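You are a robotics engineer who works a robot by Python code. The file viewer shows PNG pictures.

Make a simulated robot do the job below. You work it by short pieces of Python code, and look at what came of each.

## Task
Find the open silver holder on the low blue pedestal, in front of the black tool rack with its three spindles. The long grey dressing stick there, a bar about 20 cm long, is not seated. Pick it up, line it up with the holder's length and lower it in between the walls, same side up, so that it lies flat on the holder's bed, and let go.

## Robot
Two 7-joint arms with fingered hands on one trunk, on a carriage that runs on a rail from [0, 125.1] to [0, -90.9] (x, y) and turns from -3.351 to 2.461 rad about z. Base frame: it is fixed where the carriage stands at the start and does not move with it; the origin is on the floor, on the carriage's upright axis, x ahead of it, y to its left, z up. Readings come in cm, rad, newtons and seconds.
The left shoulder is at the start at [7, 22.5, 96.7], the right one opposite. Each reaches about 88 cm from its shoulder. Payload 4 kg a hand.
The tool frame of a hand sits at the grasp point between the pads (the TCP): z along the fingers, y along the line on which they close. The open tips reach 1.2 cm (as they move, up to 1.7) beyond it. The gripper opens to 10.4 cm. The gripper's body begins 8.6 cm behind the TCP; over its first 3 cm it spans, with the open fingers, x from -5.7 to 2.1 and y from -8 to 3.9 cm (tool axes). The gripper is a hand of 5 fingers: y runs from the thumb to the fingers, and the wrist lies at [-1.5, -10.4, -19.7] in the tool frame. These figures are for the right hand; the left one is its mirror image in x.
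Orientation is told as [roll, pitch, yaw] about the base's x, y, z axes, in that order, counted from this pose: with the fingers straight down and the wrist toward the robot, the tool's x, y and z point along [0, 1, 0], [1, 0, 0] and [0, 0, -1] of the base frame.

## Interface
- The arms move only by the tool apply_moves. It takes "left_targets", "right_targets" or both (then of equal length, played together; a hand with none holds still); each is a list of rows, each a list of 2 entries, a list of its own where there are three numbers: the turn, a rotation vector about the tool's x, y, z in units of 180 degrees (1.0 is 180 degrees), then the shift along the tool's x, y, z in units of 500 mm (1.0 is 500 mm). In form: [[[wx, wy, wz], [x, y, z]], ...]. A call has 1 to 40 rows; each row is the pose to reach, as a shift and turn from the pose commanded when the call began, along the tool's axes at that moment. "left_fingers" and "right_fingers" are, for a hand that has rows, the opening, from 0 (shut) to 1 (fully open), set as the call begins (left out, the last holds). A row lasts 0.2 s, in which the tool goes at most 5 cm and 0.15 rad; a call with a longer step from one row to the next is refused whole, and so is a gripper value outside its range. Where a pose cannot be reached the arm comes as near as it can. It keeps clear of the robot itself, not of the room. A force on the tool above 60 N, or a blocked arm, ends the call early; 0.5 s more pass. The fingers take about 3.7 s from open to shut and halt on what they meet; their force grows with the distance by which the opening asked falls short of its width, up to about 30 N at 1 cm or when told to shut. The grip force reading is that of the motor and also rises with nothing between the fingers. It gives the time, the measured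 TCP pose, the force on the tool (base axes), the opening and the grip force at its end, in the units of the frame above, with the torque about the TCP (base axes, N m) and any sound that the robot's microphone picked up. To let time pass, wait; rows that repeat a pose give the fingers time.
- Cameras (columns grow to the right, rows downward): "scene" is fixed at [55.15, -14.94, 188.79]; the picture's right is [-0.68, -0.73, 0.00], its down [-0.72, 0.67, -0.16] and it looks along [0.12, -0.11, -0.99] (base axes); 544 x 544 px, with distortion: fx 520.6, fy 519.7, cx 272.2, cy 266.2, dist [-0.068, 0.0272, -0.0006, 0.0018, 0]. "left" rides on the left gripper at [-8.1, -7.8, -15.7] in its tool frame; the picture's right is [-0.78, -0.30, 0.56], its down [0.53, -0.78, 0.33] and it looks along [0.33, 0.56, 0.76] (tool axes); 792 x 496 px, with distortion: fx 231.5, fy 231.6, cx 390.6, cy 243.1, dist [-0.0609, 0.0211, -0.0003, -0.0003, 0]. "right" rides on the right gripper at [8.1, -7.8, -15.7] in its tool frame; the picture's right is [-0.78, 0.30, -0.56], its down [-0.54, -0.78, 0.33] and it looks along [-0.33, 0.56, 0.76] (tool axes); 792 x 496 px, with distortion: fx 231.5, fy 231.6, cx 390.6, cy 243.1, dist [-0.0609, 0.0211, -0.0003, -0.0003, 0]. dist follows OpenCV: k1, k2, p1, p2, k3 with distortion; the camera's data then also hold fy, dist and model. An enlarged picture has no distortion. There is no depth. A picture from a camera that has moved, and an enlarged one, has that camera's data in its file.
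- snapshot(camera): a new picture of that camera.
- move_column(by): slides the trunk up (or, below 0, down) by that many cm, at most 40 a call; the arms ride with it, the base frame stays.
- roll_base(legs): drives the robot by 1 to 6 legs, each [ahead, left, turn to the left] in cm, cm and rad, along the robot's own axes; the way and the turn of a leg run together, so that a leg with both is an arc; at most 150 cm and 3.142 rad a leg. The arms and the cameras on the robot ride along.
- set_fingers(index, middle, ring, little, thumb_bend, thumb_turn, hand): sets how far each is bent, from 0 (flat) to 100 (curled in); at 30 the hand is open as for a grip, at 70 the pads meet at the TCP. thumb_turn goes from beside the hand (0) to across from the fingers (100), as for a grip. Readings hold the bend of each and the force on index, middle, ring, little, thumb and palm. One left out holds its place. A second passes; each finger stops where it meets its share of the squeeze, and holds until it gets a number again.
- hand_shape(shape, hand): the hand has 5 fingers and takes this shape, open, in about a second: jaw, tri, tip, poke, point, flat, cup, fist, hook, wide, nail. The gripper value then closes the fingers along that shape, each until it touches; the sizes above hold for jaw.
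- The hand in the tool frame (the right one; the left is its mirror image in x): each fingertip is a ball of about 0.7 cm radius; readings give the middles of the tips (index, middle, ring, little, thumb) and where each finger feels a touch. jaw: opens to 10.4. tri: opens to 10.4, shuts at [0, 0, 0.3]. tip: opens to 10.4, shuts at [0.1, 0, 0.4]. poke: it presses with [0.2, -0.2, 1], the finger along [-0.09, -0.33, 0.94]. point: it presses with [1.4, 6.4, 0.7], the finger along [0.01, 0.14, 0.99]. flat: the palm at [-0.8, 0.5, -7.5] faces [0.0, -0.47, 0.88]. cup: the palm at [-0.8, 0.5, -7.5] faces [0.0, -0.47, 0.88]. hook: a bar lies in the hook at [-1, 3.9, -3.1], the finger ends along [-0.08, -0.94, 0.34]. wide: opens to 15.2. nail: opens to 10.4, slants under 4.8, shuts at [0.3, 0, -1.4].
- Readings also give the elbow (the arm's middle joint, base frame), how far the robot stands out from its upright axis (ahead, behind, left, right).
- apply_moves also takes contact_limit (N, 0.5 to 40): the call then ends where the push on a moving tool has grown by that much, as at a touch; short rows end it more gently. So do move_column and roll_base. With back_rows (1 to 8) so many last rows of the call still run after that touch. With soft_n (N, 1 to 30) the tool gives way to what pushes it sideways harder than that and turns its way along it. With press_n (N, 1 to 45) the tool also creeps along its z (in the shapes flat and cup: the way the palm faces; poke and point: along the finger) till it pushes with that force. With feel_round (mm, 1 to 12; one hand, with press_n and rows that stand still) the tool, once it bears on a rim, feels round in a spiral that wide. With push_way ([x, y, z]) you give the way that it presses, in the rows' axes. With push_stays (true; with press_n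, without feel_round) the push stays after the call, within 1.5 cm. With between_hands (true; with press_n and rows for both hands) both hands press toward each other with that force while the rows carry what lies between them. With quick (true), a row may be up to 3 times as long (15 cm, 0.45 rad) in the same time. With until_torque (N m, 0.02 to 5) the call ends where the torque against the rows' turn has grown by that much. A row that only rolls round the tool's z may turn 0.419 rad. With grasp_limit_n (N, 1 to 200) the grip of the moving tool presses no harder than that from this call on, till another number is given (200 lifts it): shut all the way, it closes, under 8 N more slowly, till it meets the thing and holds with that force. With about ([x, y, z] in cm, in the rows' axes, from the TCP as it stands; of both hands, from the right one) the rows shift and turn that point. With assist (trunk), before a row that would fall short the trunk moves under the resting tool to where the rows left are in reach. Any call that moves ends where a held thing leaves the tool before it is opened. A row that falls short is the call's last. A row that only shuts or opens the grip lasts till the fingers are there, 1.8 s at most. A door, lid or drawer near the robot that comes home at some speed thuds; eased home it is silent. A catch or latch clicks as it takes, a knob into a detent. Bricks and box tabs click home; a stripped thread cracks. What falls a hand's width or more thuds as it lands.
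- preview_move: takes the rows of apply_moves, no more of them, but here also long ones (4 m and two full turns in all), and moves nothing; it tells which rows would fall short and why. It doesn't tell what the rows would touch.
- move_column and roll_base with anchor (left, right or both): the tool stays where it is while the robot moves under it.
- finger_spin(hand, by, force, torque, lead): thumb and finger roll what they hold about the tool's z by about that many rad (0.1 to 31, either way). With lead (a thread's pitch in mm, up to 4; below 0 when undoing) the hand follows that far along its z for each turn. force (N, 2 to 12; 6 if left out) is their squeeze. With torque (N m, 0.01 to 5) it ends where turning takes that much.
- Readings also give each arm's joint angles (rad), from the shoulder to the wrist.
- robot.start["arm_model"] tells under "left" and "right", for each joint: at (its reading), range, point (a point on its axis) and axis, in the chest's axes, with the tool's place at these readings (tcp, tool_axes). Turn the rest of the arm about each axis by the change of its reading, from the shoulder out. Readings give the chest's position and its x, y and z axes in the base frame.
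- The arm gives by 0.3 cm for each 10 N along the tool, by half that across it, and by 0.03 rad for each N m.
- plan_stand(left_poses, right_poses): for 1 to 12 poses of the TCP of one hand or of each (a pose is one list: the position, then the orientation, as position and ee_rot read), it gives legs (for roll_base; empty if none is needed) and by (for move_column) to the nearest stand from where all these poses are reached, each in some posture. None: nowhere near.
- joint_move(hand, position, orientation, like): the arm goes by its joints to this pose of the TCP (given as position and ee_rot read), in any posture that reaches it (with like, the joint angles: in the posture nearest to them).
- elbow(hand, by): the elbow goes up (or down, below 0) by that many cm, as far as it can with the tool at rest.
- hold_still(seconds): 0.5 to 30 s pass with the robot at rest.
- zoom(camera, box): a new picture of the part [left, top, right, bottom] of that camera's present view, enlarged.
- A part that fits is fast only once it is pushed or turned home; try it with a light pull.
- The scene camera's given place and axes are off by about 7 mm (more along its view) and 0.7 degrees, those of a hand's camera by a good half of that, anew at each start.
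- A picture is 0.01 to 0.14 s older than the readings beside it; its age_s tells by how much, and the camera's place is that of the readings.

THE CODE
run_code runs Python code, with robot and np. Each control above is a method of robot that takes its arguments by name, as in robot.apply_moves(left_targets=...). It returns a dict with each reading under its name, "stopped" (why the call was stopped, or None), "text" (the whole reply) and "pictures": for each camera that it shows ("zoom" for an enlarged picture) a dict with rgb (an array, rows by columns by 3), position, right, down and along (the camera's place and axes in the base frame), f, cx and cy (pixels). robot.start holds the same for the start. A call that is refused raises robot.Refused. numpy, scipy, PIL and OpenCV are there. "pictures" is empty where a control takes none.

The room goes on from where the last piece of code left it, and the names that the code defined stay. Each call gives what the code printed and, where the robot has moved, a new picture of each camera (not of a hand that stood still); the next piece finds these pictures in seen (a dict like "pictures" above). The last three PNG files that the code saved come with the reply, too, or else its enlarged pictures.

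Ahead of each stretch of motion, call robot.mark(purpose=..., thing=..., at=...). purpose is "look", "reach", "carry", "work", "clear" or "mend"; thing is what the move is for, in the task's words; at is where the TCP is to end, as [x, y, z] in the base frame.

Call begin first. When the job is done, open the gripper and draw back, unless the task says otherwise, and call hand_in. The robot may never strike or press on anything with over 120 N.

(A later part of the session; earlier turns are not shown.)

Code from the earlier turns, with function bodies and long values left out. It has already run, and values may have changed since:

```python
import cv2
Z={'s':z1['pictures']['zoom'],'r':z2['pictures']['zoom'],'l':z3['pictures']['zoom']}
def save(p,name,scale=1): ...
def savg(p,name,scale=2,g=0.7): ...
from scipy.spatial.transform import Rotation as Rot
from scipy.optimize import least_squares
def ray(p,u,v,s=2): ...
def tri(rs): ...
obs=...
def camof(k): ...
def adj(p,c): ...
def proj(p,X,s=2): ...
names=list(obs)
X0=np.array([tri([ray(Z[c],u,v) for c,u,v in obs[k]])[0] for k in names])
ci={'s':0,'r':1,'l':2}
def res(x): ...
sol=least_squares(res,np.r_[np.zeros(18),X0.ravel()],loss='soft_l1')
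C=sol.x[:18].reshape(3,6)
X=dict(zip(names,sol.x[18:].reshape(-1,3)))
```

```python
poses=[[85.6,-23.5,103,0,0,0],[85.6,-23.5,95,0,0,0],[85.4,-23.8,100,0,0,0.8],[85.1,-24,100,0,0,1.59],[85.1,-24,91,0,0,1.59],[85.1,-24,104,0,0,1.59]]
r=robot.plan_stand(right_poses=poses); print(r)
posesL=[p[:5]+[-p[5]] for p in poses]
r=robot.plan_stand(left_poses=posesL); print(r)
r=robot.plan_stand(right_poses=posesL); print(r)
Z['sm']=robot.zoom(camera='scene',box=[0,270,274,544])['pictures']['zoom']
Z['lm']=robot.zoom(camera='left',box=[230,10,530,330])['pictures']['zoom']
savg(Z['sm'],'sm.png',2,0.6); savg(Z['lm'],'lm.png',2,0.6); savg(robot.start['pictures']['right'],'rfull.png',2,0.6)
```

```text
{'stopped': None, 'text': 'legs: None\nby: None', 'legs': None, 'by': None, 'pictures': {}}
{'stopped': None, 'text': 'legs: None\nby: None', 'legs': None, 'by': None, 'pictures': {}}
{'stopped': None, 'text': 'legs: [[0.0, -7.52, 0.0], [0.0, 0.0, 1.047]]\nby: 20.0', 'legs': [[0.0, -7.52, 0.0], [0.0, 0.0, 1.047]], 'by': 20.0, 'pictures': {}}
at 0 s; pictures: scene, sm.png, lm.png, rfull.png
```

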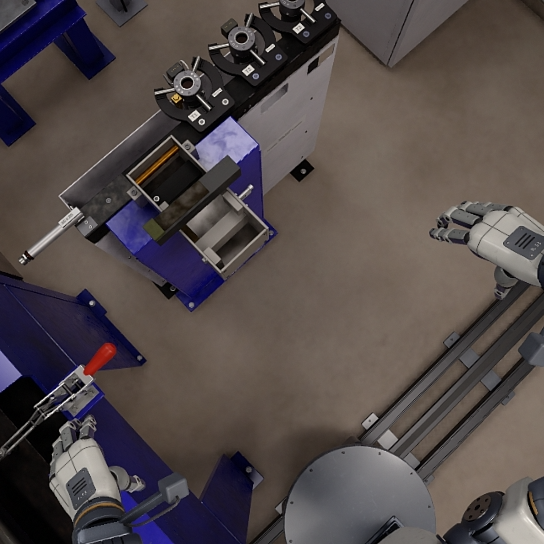

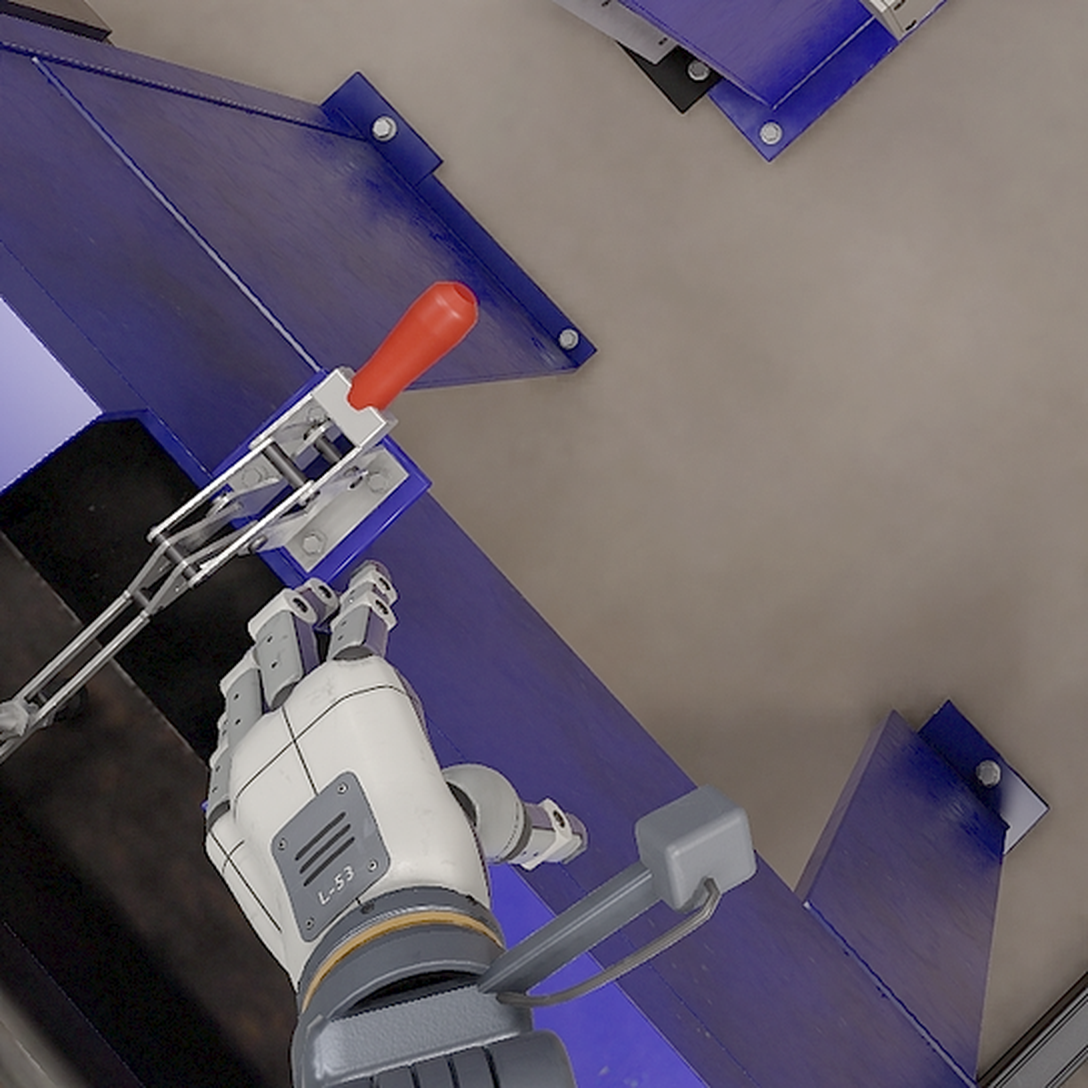

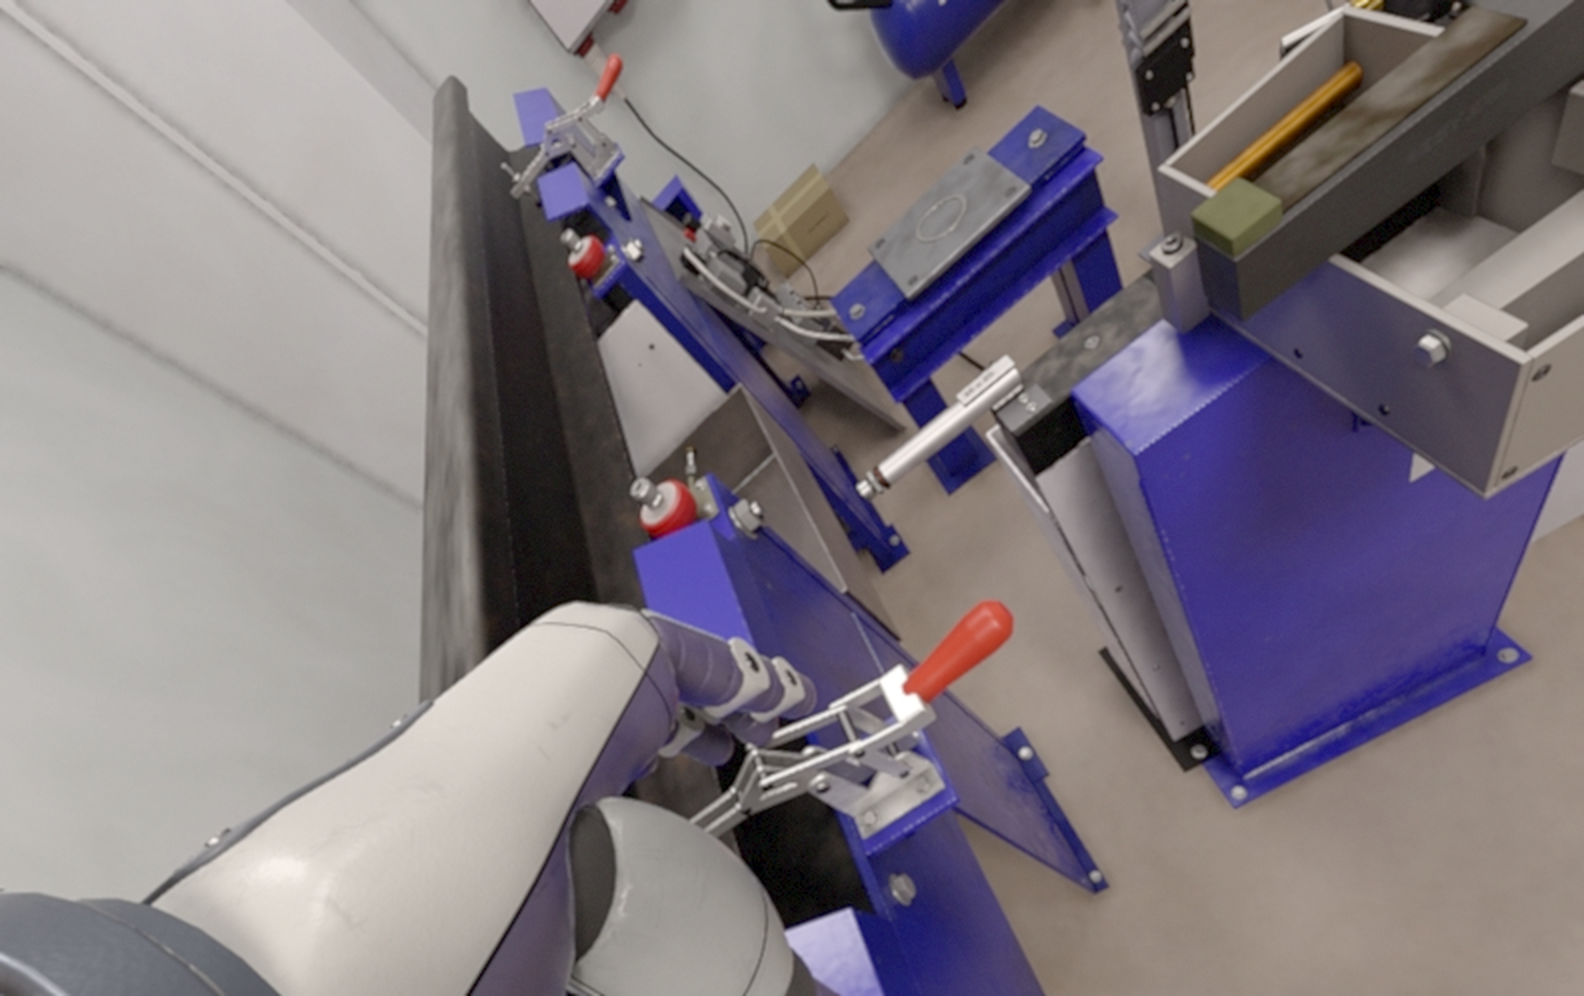

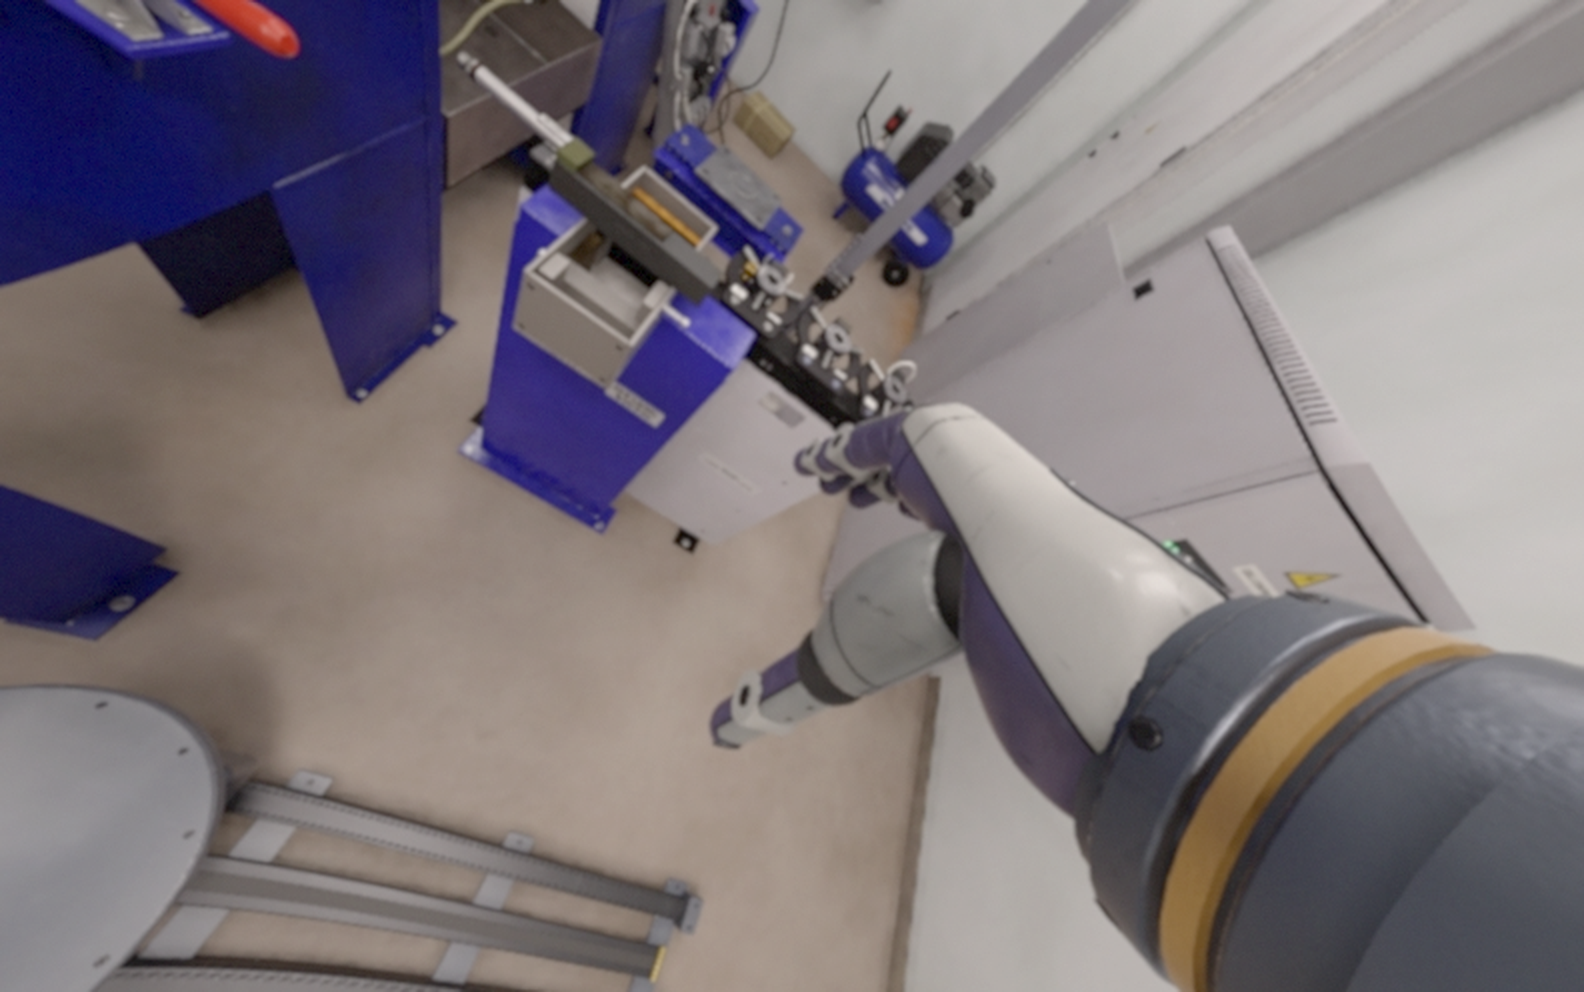

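```python
AM=robot.start['arm_model']
R0=np.array([[0,1,0],[1,0,0],[0,0,-1.]]).T
def Rof(rpy): return Rot.from_euler('xyz',rpy).as_matrix()@R0
def fk(q,h='right',full=False):
    m=AM[h]; R=np.eye(3); t=np.zeros(3); pts=[]
    for i in range(7):
        p=np.array(m['point'][i]); a=np.array(m['axis'][i]); a=a/np.linalg.norm(a)
        pts.append(R@p+t)
        Ri=Rot.from_rotvec(a*(q[i]-m['at'][i])).as_matrix()
        t=t+R@(p-Ri@p); R=R@Ri
    P=R@np.array(m['tcp'])+t; Rt=R@np.array(m['tool_axes']).T
    return (P,Rt,np.array(pts)) if full else (P,Rt)
def tochest(P,R,st):
    y,hd,by=st; Rc=Rot.from_euler('z',hd).as_matrix()
    return Rc.T@(np.array(P)-[0,y,96.7+by]),Rc.T@R
def ik(P,R,q0,h='right',w=0.05):
    rg=np.array(AM[h]['range']); mid=rg.mean(1); half=(rg[:,1]-rg[:,0])/2
    def f(q):
        p,r=fk(q,h); return np.r_[p-P,30*Rot.from_matrix(r@R.T).as_rotvec(),w*(q-q0),0.1*((q-mid)/half)**7]
    s=least_squares(f,np.clip(q0,rg[:,0]+1e-3,rg[:,1]-1e-3),bounds=(rg[:,0],rg[:,1]),max_nfev=60)
    return s.x,np.linalg.norm(s.fun[:6]),np.min(np.minimum(s.x-rg[:,0],rg[:,1]-s.x))
qR=np.array(AM['right']['at'])
p=np.array(AM['right']['point']); print(np.linalg.norm(p[3]-p[1]),np.linalg.norm(p[5]-p[3]))
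for name,st,sg in [('+90',(-34,1.2,16),1),('-90 a',(-20,1.1,18),-1),('-90 b',(-7.5,1.047,20),-1),('-90 c',(-25,1.3,18),-1)]:
    q=qR.copy(); print(name)
    for ps in poses:
        q,e,mg=ik(*tochest(ps[:3],Rof([0,0,sg*ps[5]]),st),q); print('  ',ps,q.round(2),round(e,2),round(mg,2))
for k in Z:
    Z[k+'_']=None if False else None
    break
Z={k:v for k,v in Z.items() if v is not None}
ZA={k:adj(v,C[ci[k[0]]]) for k,v in Z.items()}
print('red handle',tri([ray(ZA['sm'],455,298),ray(ZA['lm'],997,615)]))
print('blue block',tri([ray(ZA['sm'],431,483),ray(ZA['lm'],958,800)]))
for uv in [(450,78),(430,400),(420,690),(480,640),(470,120)]:
    o,d=ray(ZA['lm'],*uv); print(uv,d.round(3),[ (o+d*(y-o[1])/d[1]).round(0) for y in (25,30,35)])
```

```text
34.062033116066345 32.06446163589839
+90
   [85.6, -23.5, 103, 0, 0, 0] [ 0.19  1.99 -0.43  1.37  1.48 -1.05  1.02] 0.0 0.58
   [85.6, -23.5, 95, 0, 0, 0] [ 0.16  1.91 -0.54  1.42  1.36 -0.93  1.15] 0.0 0.66
   [85.4, -23.8, 100, 0, 0, 0.8] [ 0.65  1.84 -0.76  1.23  1.89 -0.92 -0.15] 0.0 0.72
   [85.1, -24, 100, 0, 0, 1.59] [ 1.17  1.45 -0.67  0.66  1.74 -1.6  -1.17] 0.0 0.4
   [85.1, -24, 91, 0, 0, 1.59] [ 0.83  1.5  -0.8   0.7   2.13 -1.35 -1.28] 0.0 0.66
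   [85.1, -24, 104, 0, 0, 1.59] [ 1.53  1.41 -0.86  0.6   1.61 -1.7  -1.16] 0.0 0.31
-90 a
   [85.6, -23.5, 103, 0, 0, 0] [-0.41  1.3   1.02  1.43  0.81 -1.56  0.56] 0.0 0.45
   [85.6, -23.5, 95, 0, 0, 0] [-0.44  1.18  0.91  1.46  0.76 -1.42  0.61] 0.0 0.59
   [85.4, -23.8, 100, 0, 0, 0.8] [-0.54  1.51  0.77  1.33  0.8  -1.76  1.47] 0.0 0.25
   [85.1, -24, 100, 0, 0, 1.59] [-0.74  1.97  0.29  0.86  1.57 -1.77  2.13] 0.0 0.24
   [85.1, -24, 91, 0, 0, 1.59] [-0.94  2.02  0.12  0.87  1.83 -1.52  2.19] 0.0 0.21
   [85.1, -24, 104, 0, 0, 1.59] [-0.65  2.16 -0.12  0.82  1.93 -1.67  2.04] 0.0 0.34
-90 b
   [85.6, -23.5, 103, 0, 0, 0] [-0.5   1.19  1.24  1.36  0.8  -1.51  0.3 ] 0.0 0.49
   [85.6, -23.5, 95, 0, 0, 0] [-0.47  1.06  1.11  1.37  0.76 -1.37  0.31] 0.0 0.64
   [85.4, -23.8, 100, 0, 0, 0.8] [-0.56  1.3   0.99  1.33  0.6  -1.71  1.2 ] 0.0 0.29
   [85.1, -24, 100, 0, 0, 1.59] [-0.56  1.69  0.46  0.92  1.13 -1.84  1.97] 0.0 0.17
   [85.1, -24, 91, 0, 0, 1.59] [-0.78  1.77  0.23  0.91  1.47 -1.54  2.1 ] 0.0 0.37
   [85.1, -24, 104, 0, 0, 1.59] [-0.37  1.98 -0.2   0.9   1.65 -1.64  1.97] 0.0 0.37
-90 c
   [85.6, -23.5, 103, 0, 0, 0] [ 0.42  2.25 -1.1   1.44  1.82 -0.67  0.83] 0.0 0.31
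   [85.6, -23.5, 95, 0, 0, 0] [ 0.39  2.15 -1.2   1.47  1.64 -0.52  1.02] 0.0 0.42
   [85.4, -23.8, 100, 0, 0, 0.8] [ 0.06  2.17 -0.86  1.34  1.7  -1.08  1.71] 0.0 0.4
   [85.1, -24, 100, 0, 0, 1.59] [-0.43  2.07 -0.53  0.88  2.04 -1.55  2.09] 0.0 0.45
   [85.1, -24, 91, 0, 0, 1.59] [-0.62  1.95 -0.37  0.89  1.98 -1.45  2.19] 0.0 0.53
   [85.1, -24, 104, 0, 0, 1.59] [-0.4   2.12 -0.55  0.84  2.06 -1.61  2.03] 0.0 0.4
red handle (array([75.74594382,  5.72348194, 94.17251946]), [0.0, 0.0])
blue block (array([71.40921702, 14.45515708, 85.67173534]), [0.05, 0.05])
(450, 78) [ 0.981  0.172 -0.095] [array([174.,  25., 114.]), array([203.,  30., 112.]), array([231.,  35., 109.])]
(430, 400) [ 0.879  0.421 -0.225] [array([ 97.,  25., 115.]), array([107.,  30., 112.]), array([118.,  35., 110.])]
(420, 690) [ 0.667  0.655 -0.356] [array([ 74.,  25., 115.]), array([ 79.,  30., 112.]), array([ 84.,  35., 109.])]
(480, 640) [ 0.715  0.581 -0.389] [array([ 79.,  25., 112.]), array([ 85.,  30., 109.]), array([ 91.,  35., 105.])]
(470, 120) [ 0.975  0.185 -0.124] [array([165.,  25., 112.]), array([191.,  30., 109.]), array([218.,  35., 105.])]
at 0 s; pictures: none, as the robot has not moved
```

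```python
for dx in (0,-1,-2,-3,-5):
    print(dx,robot.plan_stand(right_poses=[[85.1+dx,-24,91,0,0,1.59],[85.1+dx,-24,98,0,0,1.59],[85.6,-23.5,95,0,0,0]])['text'].replace('\n',' '))
for tilt in (0.05,0.1,0.15):
    print('tilt',tilt,(Rof([-tilt,0,1.59])@[-1.5,-10.4,-19.7]).round(1),robot.plan_stand(right_poses=[[85.1,-24,91,-tilt,0,1.59],[85.1,-24,98,-tilt,0,1.59],[85.6,-23.5,95,-tilt,0,0]])['text'].replace('\n',' '))
def rayd(p,u,v):
    K=np.array([[p['f'],0,p['cx']],[0,p.get('fy',p['f']),p['cy']],[0,0,1]])
    x,y=cv2.undistortPoints(np.array([[[u,v]]],float),K,np.array(p['dist']))[0,0]
    d=p['right']*x+p['down']*y+p['along']; return np.array(p['position']),d/np.linalg.norm(d)
def onz(r,z): o,d=r; return o+d*(z-o[2])/d[2]
SP=robot.start['pictures']
print('cabinet corner',onz(rayd(SP['scene'],389,67),0))
print('wall',onz(rayd(SP['right'],463,400),0),onz(rayd(SP['right'],460,490),0))
print('stand foot',onz(rayd(SP['scene'],264,472),0),onz(rayd(SP['scene'],238,451),0))
for n,uv in dict(blkFR=(787,367),blkNR=(937,520),blkFL=(338,772),screw=(424,811),lblk=(518,836),rodRtop=(625,195),rodRn=(684,255),rodLn=(230,665)).items():
    print(n,[onz(ray(ZA['s1'],*uv),z).round(2) for z in (88.35,89.35,91.3)])
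for n,uv in dict(a=(725,528),b=(752,497),brassbot=(697,550)).items(): print(n,onz(ray(ZA['r1'],*uv),83.0).round(2))
for n,uv in dict(a=(873,627),b=(890,620),c=(785,597),d=(990,660)).items(): print(n,onz(ray(ZA['l1'],*uv),83.0).round(2))
```

```text
0 legs: None by: None
-1 legs: None by: None
-2 legs: [[0.0, -22.52, 0.0], [0.0, 0.0, 1.047]] by: 20.0
-3 legs: [[0.0, -22.52, 0.0], [0.0, 0.0, 1.047]] by: 10.0
-5 legs: [[0.0, -22.52, 0.0], [0.0, 0.0, 1.047]] by: 10.0
tilt 0.05 [  0.7 -10.4  19.8] legs: None by: None
tilt 0.1 [ -0.3 -10.4  19.8] legs: [[0.0, -22.52, 0.0], [0.0, 0.0, 1.047]] by: 20.0
tilt 0.15 [ -1.3 -10.4  19.7] legs: [[0.0, -22.52, 0.0], [0.0, 0.0, 1.047]] by: 20.0
cabinet corner [ 104.74491204 -124.24843091    0.        ]
wall [  55.74797156 -193.34899102    0.        ] [   6.93889442 -200.15155679    0.        ]
stand foot [26.23952301 15.95597389  0.        ] [37.66152116 17.77810078  0.        ]
blkFR [array([ 94.8 , -29.1 ,  88.35]), array([ 94.41, -28.95,  89.35]), array([ 93.64, -28.68,  91.3 ])]
blkNR [array([ 90.83, -29.14,  88.35]), array([ 90.47, -29.  ,  89.35]), array([ 89.78, -28.72,  91.3 ])]
blkFL [array([ 94.62, -18.28,  88.35]), array([ 94.23, -18.25,  89.35]), array([ 93.47, -18.18,  91.3 ])]
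screw [array([ 93.04, -18.92,  88.35]), array([ 92.66, -18.88,  89.35]), array([ 91.93, -18.8 ,  91.3 ])]
lblk [array([ 91.56, -19.83,  88.35]), array([ 91.2 , -19.78,  89.35]), array([ 90.49, -19.68,  91.3 ])]
rodRtop [array([ 99.22, -29.13,  88.35]), array([ 98.79, -28.99,  89.35]), array([ 97.93, -28.71,  91.3 ])]
rodRn [array([ 97.65, -29.15,  88.35]), array([ 97.22, -29.01,  89.35]), array([ 96.4 , -28.73,  91.3 ])]
rodLn [array([ 97.42, -18.18,  88.35]), array([ 97.  , -18.15,  89.35]), array([ 96.19, -18.08,  91.3 ])]
a [ 88.25 -19.73  83.  ]
b [ 90.57 -19.61  83.  ]
brassbot [ 86.38 -19.6   83.  ]
a [ 88.16 -29.18  83.  ]
b [ 88.03 -29.46  83.  ]
c [ 90.6 -29.   83. ]
d [ 85.31 -29.53  83.  ]
at 0 s; pictures: scene
```

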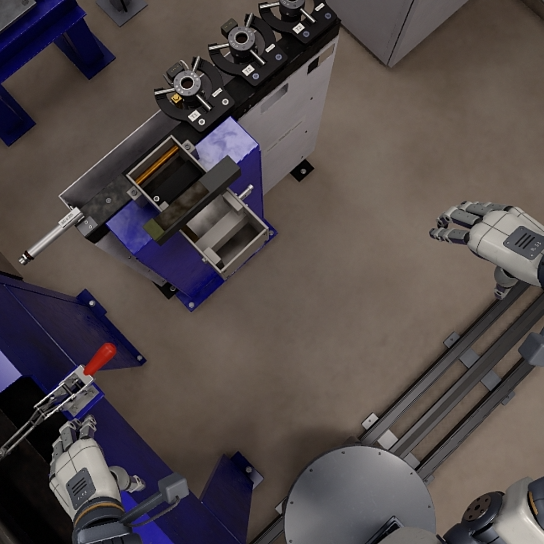

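```python
def mkrows(P0,Rc,pl):
    return [[list(map(float,Rot.from_matrix(Rc.T@R).as_rotvec()/np.pi)),list(map(float,Rc.T@(np.array(P)-P0)/50))] for P,R in pl]
P0=np.array(robot.start['right_position']);Rc=Rof(robot.start['right_ee_rot'])
sh=np.array([7,-22.5,96.7])
for dist in (62,63,64,65,66):
    hd=1.15
    Rz=Rot.from_euler('z',-hd).as_matrix()
    R=Rz@Rof([0,0,1.59]); P=sh+Rz@[dist,0,0]-R@[-1.5,-10.4,-19.7]
    print(dist,P.round(1),robot.preview_move(right_targets=mkrows(P0,Rc,[(P,R)]))['text'])
```

```text
62 [ 41.1 -73.3  77. ] every row is in reach
right fingertips at the last pose, as now bent (base frame): [[46.1, -70.2, 76.8], [47.0, -71.7, 76.7], [47.7, -73.2, 77.1], [48.1, -74.6, 79.0], [35.8, -75.7, 76.9]]
63 [ 41.5 -74.2  77. ] every row is in reach
right fingertips at the last pose, as now bent (base frame): [[46.5, -71.1, 76.8], [47.4, -72.6, 76.7], [48.1, -74.1, 77.1], [48.5, -75.6, 79.0], [36.2, -76.6, 76.9]]
64 [ 41.9 -75.1  77. ] every row is in reach
right fingertips at the last pose, as now bent (base frame): [[46.9, -72.0, 76.8], [47.8, -73.5, 76.7], [48.5, -75.0, 77.1], [48.9, -76.5, 79.0], [36.6, -77.5, 76.9]]
65 [ 42.3 -76.   77. ] every row is in reach
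right fingertips at the last pose, as now bent (base frame): [[47.4, -72.9, 76.8], [48.2, -74.4, 76.7], [48.9, -75.9, 77.1], [49.4, -77.4, 79.0], [37.0, -78.4, 76.9]]
66 [ 42.7 -77.   77. ] every row is in reach
right fingertips at the last pose, as now bent (base frame): [[47.8, -73.8, 76.8], [48.6, -75.3, 76.7], [49.3, -76.9, 77.1], [49.8, -78.3, 79.0], [37.4, -79.4, 76.9]]
at 0 s; pictures: scene
```

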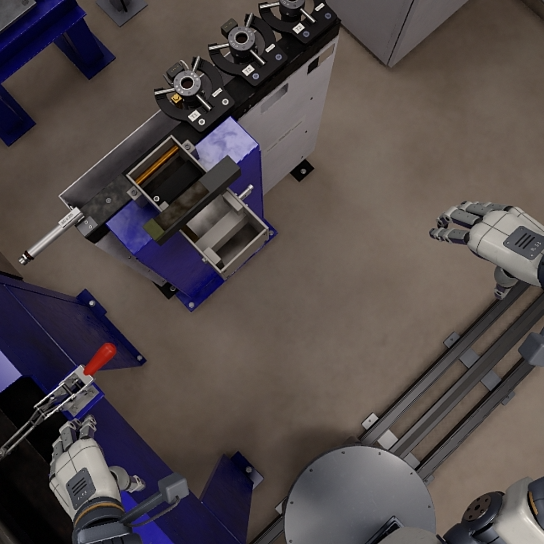

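```python
robot.mark(purpose="reach",thing="long grey dressing stick",at=[85.6,-22.8,95.1])
r=robot.move_column(by=17,anchor='right'); print(r['stopped'],r['right_position'],r['left_position'])
if not r['stopped']:
    r=robot.roll_base(legs=[[0,-28,0],[0,0,1.1]]); print(r['text'])
```

```text
None [45.5, -42.9, 118.84] [59.99, 11.79, 127.54]
clock: 8.2
left_position: [16.97, 30.4, 127.48]
left_ee_rot: [-0.001, 0.0, 1.098]
left_ft_force: [0.4, 0.1, -1.0]
left_torque: [0.01, 0.01, 0.03]
left_grip_width: 10.35
left_grasp_force: 0.1
left_shape: jaw
left_bend: [30.0, 30.0, 30.0, 30.0, 30.0, 97.0]
left_finger forces: [0.0, 0.1, 0.1, 0.0, 0.1, 0.0]
left_fingertips: [[-0.63, 5.74, 0.28], [1.08, 5.89, 0.35], [2.77, 6.0, 0.02], [4.38, 5.76, -1.92], [0.06, -5.85, 0.17]]
left_joint angles: [1.827, 0.312, -0.84, 1.304, 1.004, -2.0, 0.724]
left_elbow: [-10.51, 20.27, 123.16]
right_position: [58.94, -7.19, 118.98]
right_ee_rot: [-0.002, -0.002, 1.098]
right_ft_force: [-0.5, -1.1, -0.9]
right_torque: [0.01, -0.01, 0.0]
right_grip_width: 10.38
right_grasp_force: 0.1
right_shape: jaw
right_bend: [30.0, 30.0, 30.0, 30.0, 30.0, 97.0]
right_finger forces: [0.0, 0.1, 0.0, 0.0, 0.0, 0.0]
right_fingertips: [[0.65, 5.86, 0.24], [-1.1, 5.91, 0.43], [-2.76, 5.94, -0.01], [-4.29, 5.76, -1.92], [0.0, -5.93, 0.19]]
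right_joint angles: [0.166, 1.958, 0.314, 1.829, 1.861, -1.302, 0.372]
right_elbow: [50.79, -46.83, 127.17]
trunk travel left (down, up): [-63.2, 30.8]
robot x, y, heading: [-0.33, -28.01, 1.095]
stands out: [161.8, 81.1, 91.2, 61.2]
chest position: [0.11, -28.2, 113.69]
chest axes: [[0.4562, 0.8899, 0.0001], [-0.8899, 0.4562, 0.0004], [0.0003, -0.0003, 1.0]]
at 8 s; pictures: scene, right, left
```

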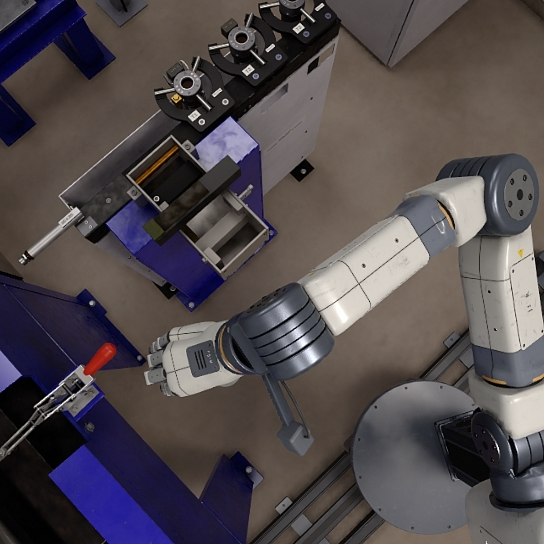

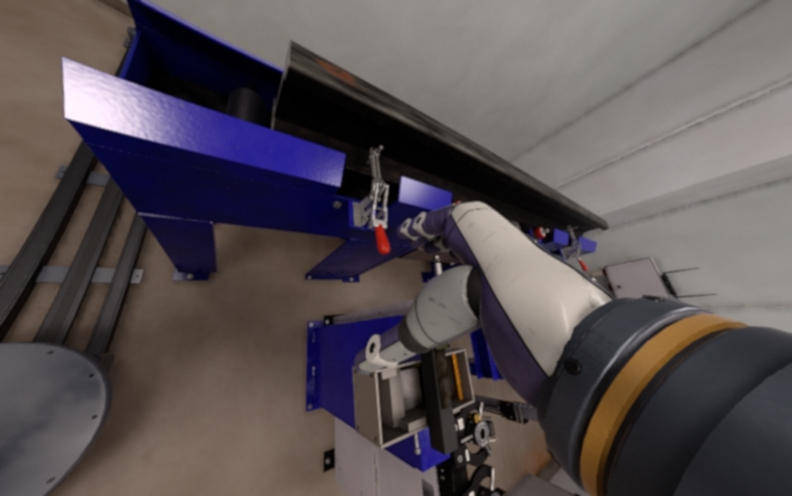

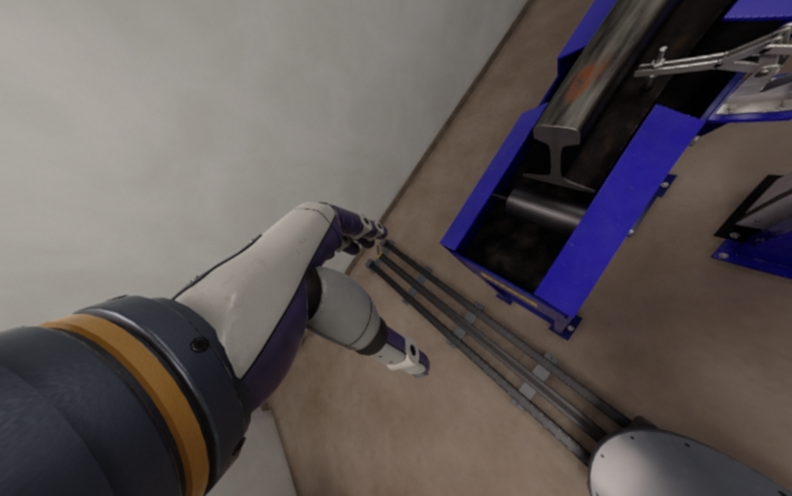

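```python
last=r
Z['r2']=robot.zoom(camera='right',box=[335,340,495,460])['pictures']['zoom']; savg(Z['r2'],'r2.png',2,0.6)
def cur(): return np.array(last['right_position']),Rof(last['right_ee_rot'])
P0,Rc=cur()
pl=[([85.6,-22.8,103],Rof([0,0,0])),([85.6,-22.8,95],Rof([0,0,0])),([85.6,-22.8,99],Rof([0,0,0])),([85,-23.4,99],Rof([0,0,0.8])),([84.7,-24,99],Rof([0,0,1.59])),([84.7,-24,91],Rof([0,0,1.59])),([84.7,-24,102],Rof([0,0,1.59]))]
print(robot.preview_move(right_targets=mkrows(P0,Rc,pl))['text'])
```

```text
every row is in reach
right fingertips at the last pose, as now bent (base frame): [[83.8, -18.3, 101.7], [85.5, -18.1, 101.5], [87.2, -18.1, 101.9], [88.7, -18.3, 103.8], [84.7, -30.0, 101.8]]
at 8 s; pictures: scene, r2.png
```

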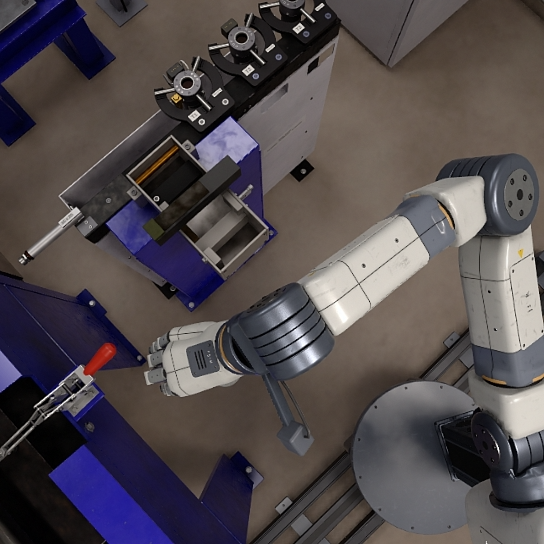

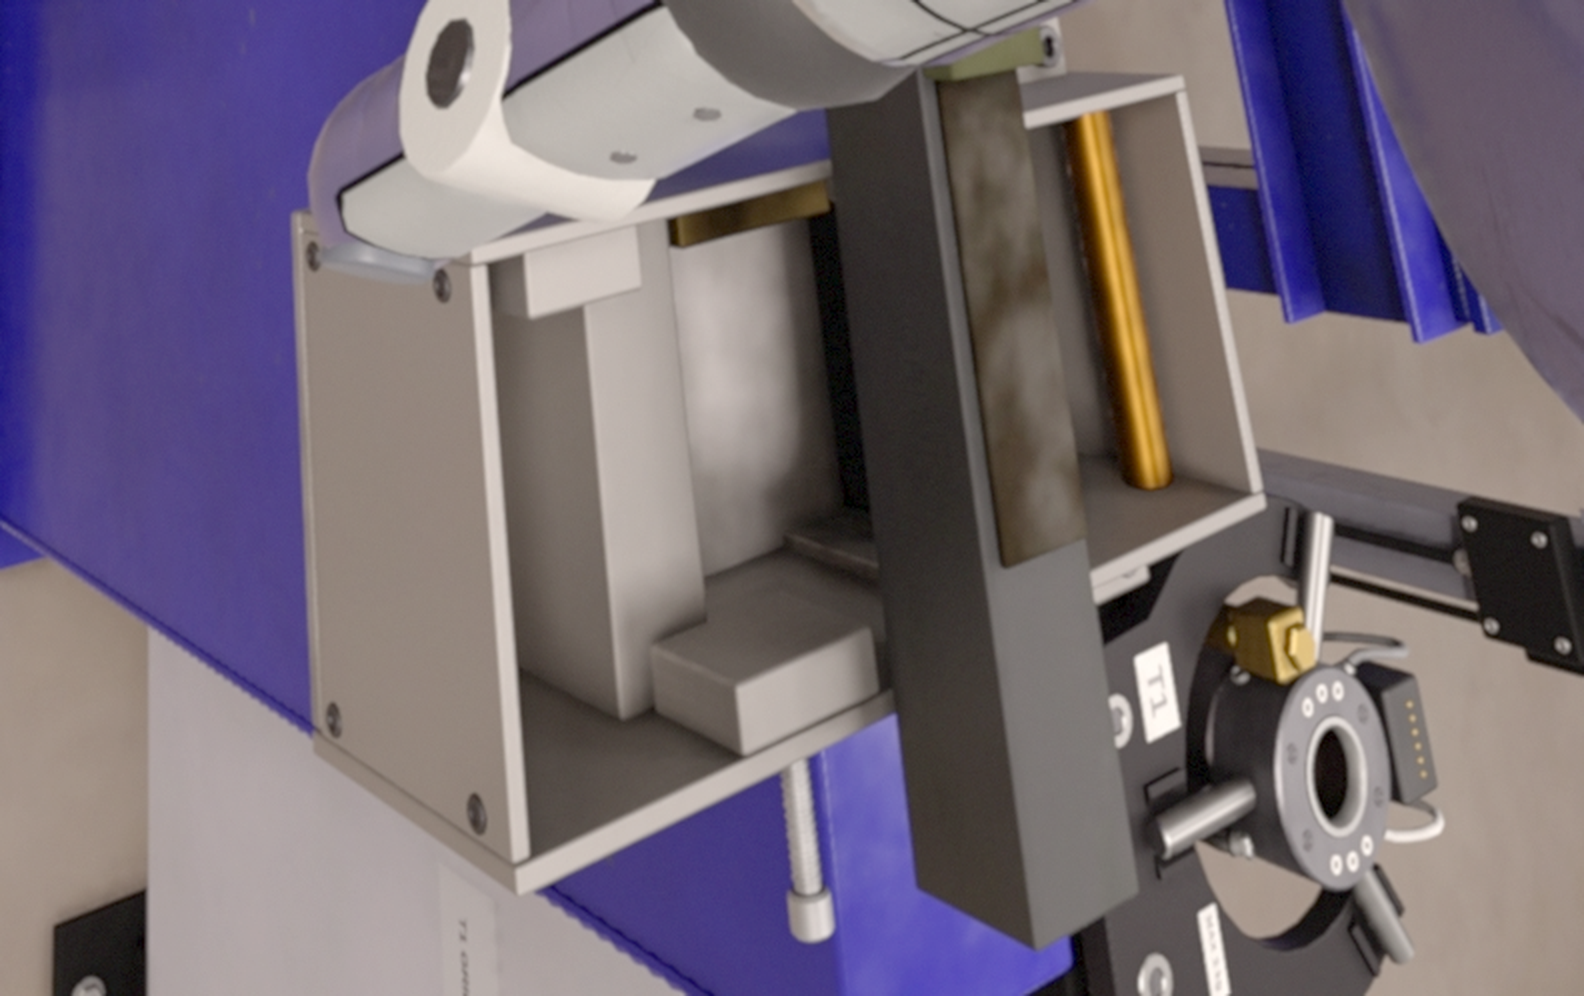

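```python
def adj(p,c):
    B=np.array([p['right'],p['down'],p['along']]).T
    B2=B@Rot.from_rotvec(c[3:6]).as_matrix()
    q=dict(p); q['position']=np.array(p['position'])+B@c[:3]
    q['right'],q['down'],q['along']=B2.T
    return q
def addobs(c,d):
    for k,uv in d.items(): obs.setdefault(k,[]).append((c,)+tuple(uv))
addobs('r2',dict(B=(518,895),C=(1266,506),D=(1183,75),tNR=(1036,950),tFR=(1138,891),bNR=(919,886),pNR=(1005,566),pFR=(1084,539),bedNR=(620,718),rbN=(738,685),rbF=(870,627),lbF=(641,287),lbN=(528,318),rbNbot=(653,648),brassN=(678,246),Abot=(292,213)))
def bundle():
    global C,X,ZA
    names=[k for k in obs if len(obs[k])>1]
    X0=np.array([tri([ray(Z[c],u,v) for c,u,v in obs[k]])[0] for k in names])
    used={c for k in names for c,_,_ in obs[k]}
    def res(x):
        Cc=x[:18].reshape(3,6); Xx=x[18:].reshape(-1,3); r=[]
        P={k:adj(Z[k],Cc[ci[k[0]]]) for k in used}
        for i,k in enumerate(names):
            for c,u,v in obs[k]: r+=list((proj(P[c],Xx[i])-[u,v])/3.0)
        for j,(sp,sr) in enumerate([(0.5,0.008),(0.25,0.0045),(0.25,0.0045)]):
            r+=list(Cc[j,:3]/sp/[1,1,1.5])+list(Cc[j,3:]/sr)
        return np.array(r)
    sol=least_squares(res,np.r_[np.zeros(18),X0.ravel()],loss='soft_l1')
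    C=sol.x[:18].reshape(3,6); X=dict(zip(names,sol.x[18:].reshape(-1,3)))
    ZA={k:adj(v,C[ci[k[0]]]) for k,v in Z.items()}
    np.set_printoptions(suppress=True)
    print(C.round(4),sol.cost)
    for k in names: print(k,X[k].round(2),[int(np.linalg.norm(proj(ZA[c],X[k])-[u,v])) for c,u,v in obs[k]])
bundle()
from scipy.spatial.transform import Slerp
def bez(ctrl,Ra,Rb,n,rot=(0,1)):
    ctrl=np.array(ctrl,float); sl=Slerp([0,1],Rot.from_matrix([Ra,Rb])); out=[]
    for i in range(1,n+1):
        t=i/n; s=0.5*t+0.5*(3*t*t-2*t**3); c=ctrl.copy()
        while len(c)>1: c=c[:-1]*(1-s)+c[1:]*s
        out.append((c[0],sl(np.clip((s-rot[0])/(rot[1]-rot[0]),0,1)).as_matrix()))
    return out
def show(r):
    print('stopped',r['stopped'])
    for k in r:
        if k.startswith('right_') or k in('clock','sound','chest position'): print(k,r[k])
    print([k for k in r if not k.startswith(('right_','left_'))])
P0,Rc=cur()
goal=np.array([85.6,-22.8,102.0]);Rg=Rof([0,0,0])
pl=bez([P0,[83,-21.5,113],goal],Rc,Rg,13)
last=robot.apply_moves(right_targets=mkrows(P0,Rc,pl),right_fingers=0.62); show(last)
cmd=(goal,Rg)
Z['r3']=robot.zoom(camera='right',box=[230,130,550,400])['pictures']['zoom']; savg(Z['r3'],'r3.png',2,0.6)
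Z['s4']=robot.zoom(camera='scene',box=[120,120,290,290])['pictures']['zoom']; savg(Z['s4'],'s4.png',2,0.7)
```

```text
[[-0.1965 -0.0929  0.2921  0.0043  0.0045  0.0024]
 [-0.1122  0.1185 -0.0702 -0.0031  0.003  -0.0042]
 [-0.048  -0.254  -0.0287  0.0006 -0.0026 -0.0042]] 13.040197383578096
A [ 72.48 -18.22  92.3 ] [2, 2, 1]
B [ 72.76 -30.73  92.27] [1, 2, 1, 0]
C [ 99.67 -29.63  92.19] [0, 1, 0, 0]
D [ 99.45 -17.66  92.26] [0, 2, 1, 1]
gNL [ 83.98 -13.33  97.5 ] [2, 0, 1]
gFL [ 87.49 -13.36  97.53] [0, 1, 1]
gFR [ 87.47 -15.73  97.57] [2, 0, 3]
gNR [ 84.   -15.73  97.56] [1, 1, 1]
tNR [ 83.96 -33.98  96.32] [1, 4, 0]
tFR [ 87.55 -34.03  96.27] [1, 1, 1]
bNR [ 83.95 -33.96  92.5 ] [1, 1, 1]
bNL [ 84.02 -13.34  92.46] [0, 2, 1]
tNL [ 84.03 -13.35  96.37] [3, 2, 1]
pNR [ 84.37 -26.65  96.63] [0, 0, 0, 1]
pFR [ 87.35 -26.73  96.57] [1, 1, 2, 3]
bedNR [ 78.33 -30.03  88.38] [0, 0, 0]
rbN [ 79.12 -28.64  92.37] [1, 2, 0, 1]
rbF [ 83.43 -28.55  92.4 ] [0, 0, 0, 0]
lbF [ 77.98 -20.07  91.35] [1, 0, 1, 0]
lbN [ 74.55 -20.12  91.43] [0, 1, 0, 2]
Abot [ 72.46 -18.15  82.51] [3, 1, 1, 1]
brassN [ 81.15 -19.89  88.79] [0, 0, 0]
rodR [ 98.12 -29.14  89.35] [0, 1]
rbNbot [ 79.15 -28.66  88.8 ] [1, 0, 1]
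stopped None
clock 11.2
right_position [85.41, -22.78, 101.87]
right_ee_rot [0.0, 0.004, -0.003]
right_ft_force [-0.2, -0.2, -0.3]
right_torque [-0.02, 0.01, -0.02]
right_grip_width 6.78
right_grasp_force 0.0
right_shape jaw
right_bend [45.0, 45.0, 45.0, 45.0, 43.0, 100.0]
right_finger forces [0.1, 0.1, 0.0, 0.0, 0.0, 0.0]
right_fingertips [[0.6, 3.9, 0.38], [-1.12, 3.91, 0.4], [-2.68, 4.0, 0.02], [-4.33, 4.15, -1.19], [-0.14, -4.02, 0.45]]
right_joint angles [0.538, 1.672, -0.4, 1.4, 1.134, -1.318, 0.915]
right_elbow [53.94, -47.18, 116.87]
chest position [0.03, -28.33, 113.47]
['stopped', 'text', 'clock', "right joints allow a turn about the tool's z of", 'trunk travel left (down, up)', 'robot x, y, heading', 'stands out', 'chest position', 'chest axes', 'pictures']
at 11 s; pictures: scene, right, r3.png, s4.png
```

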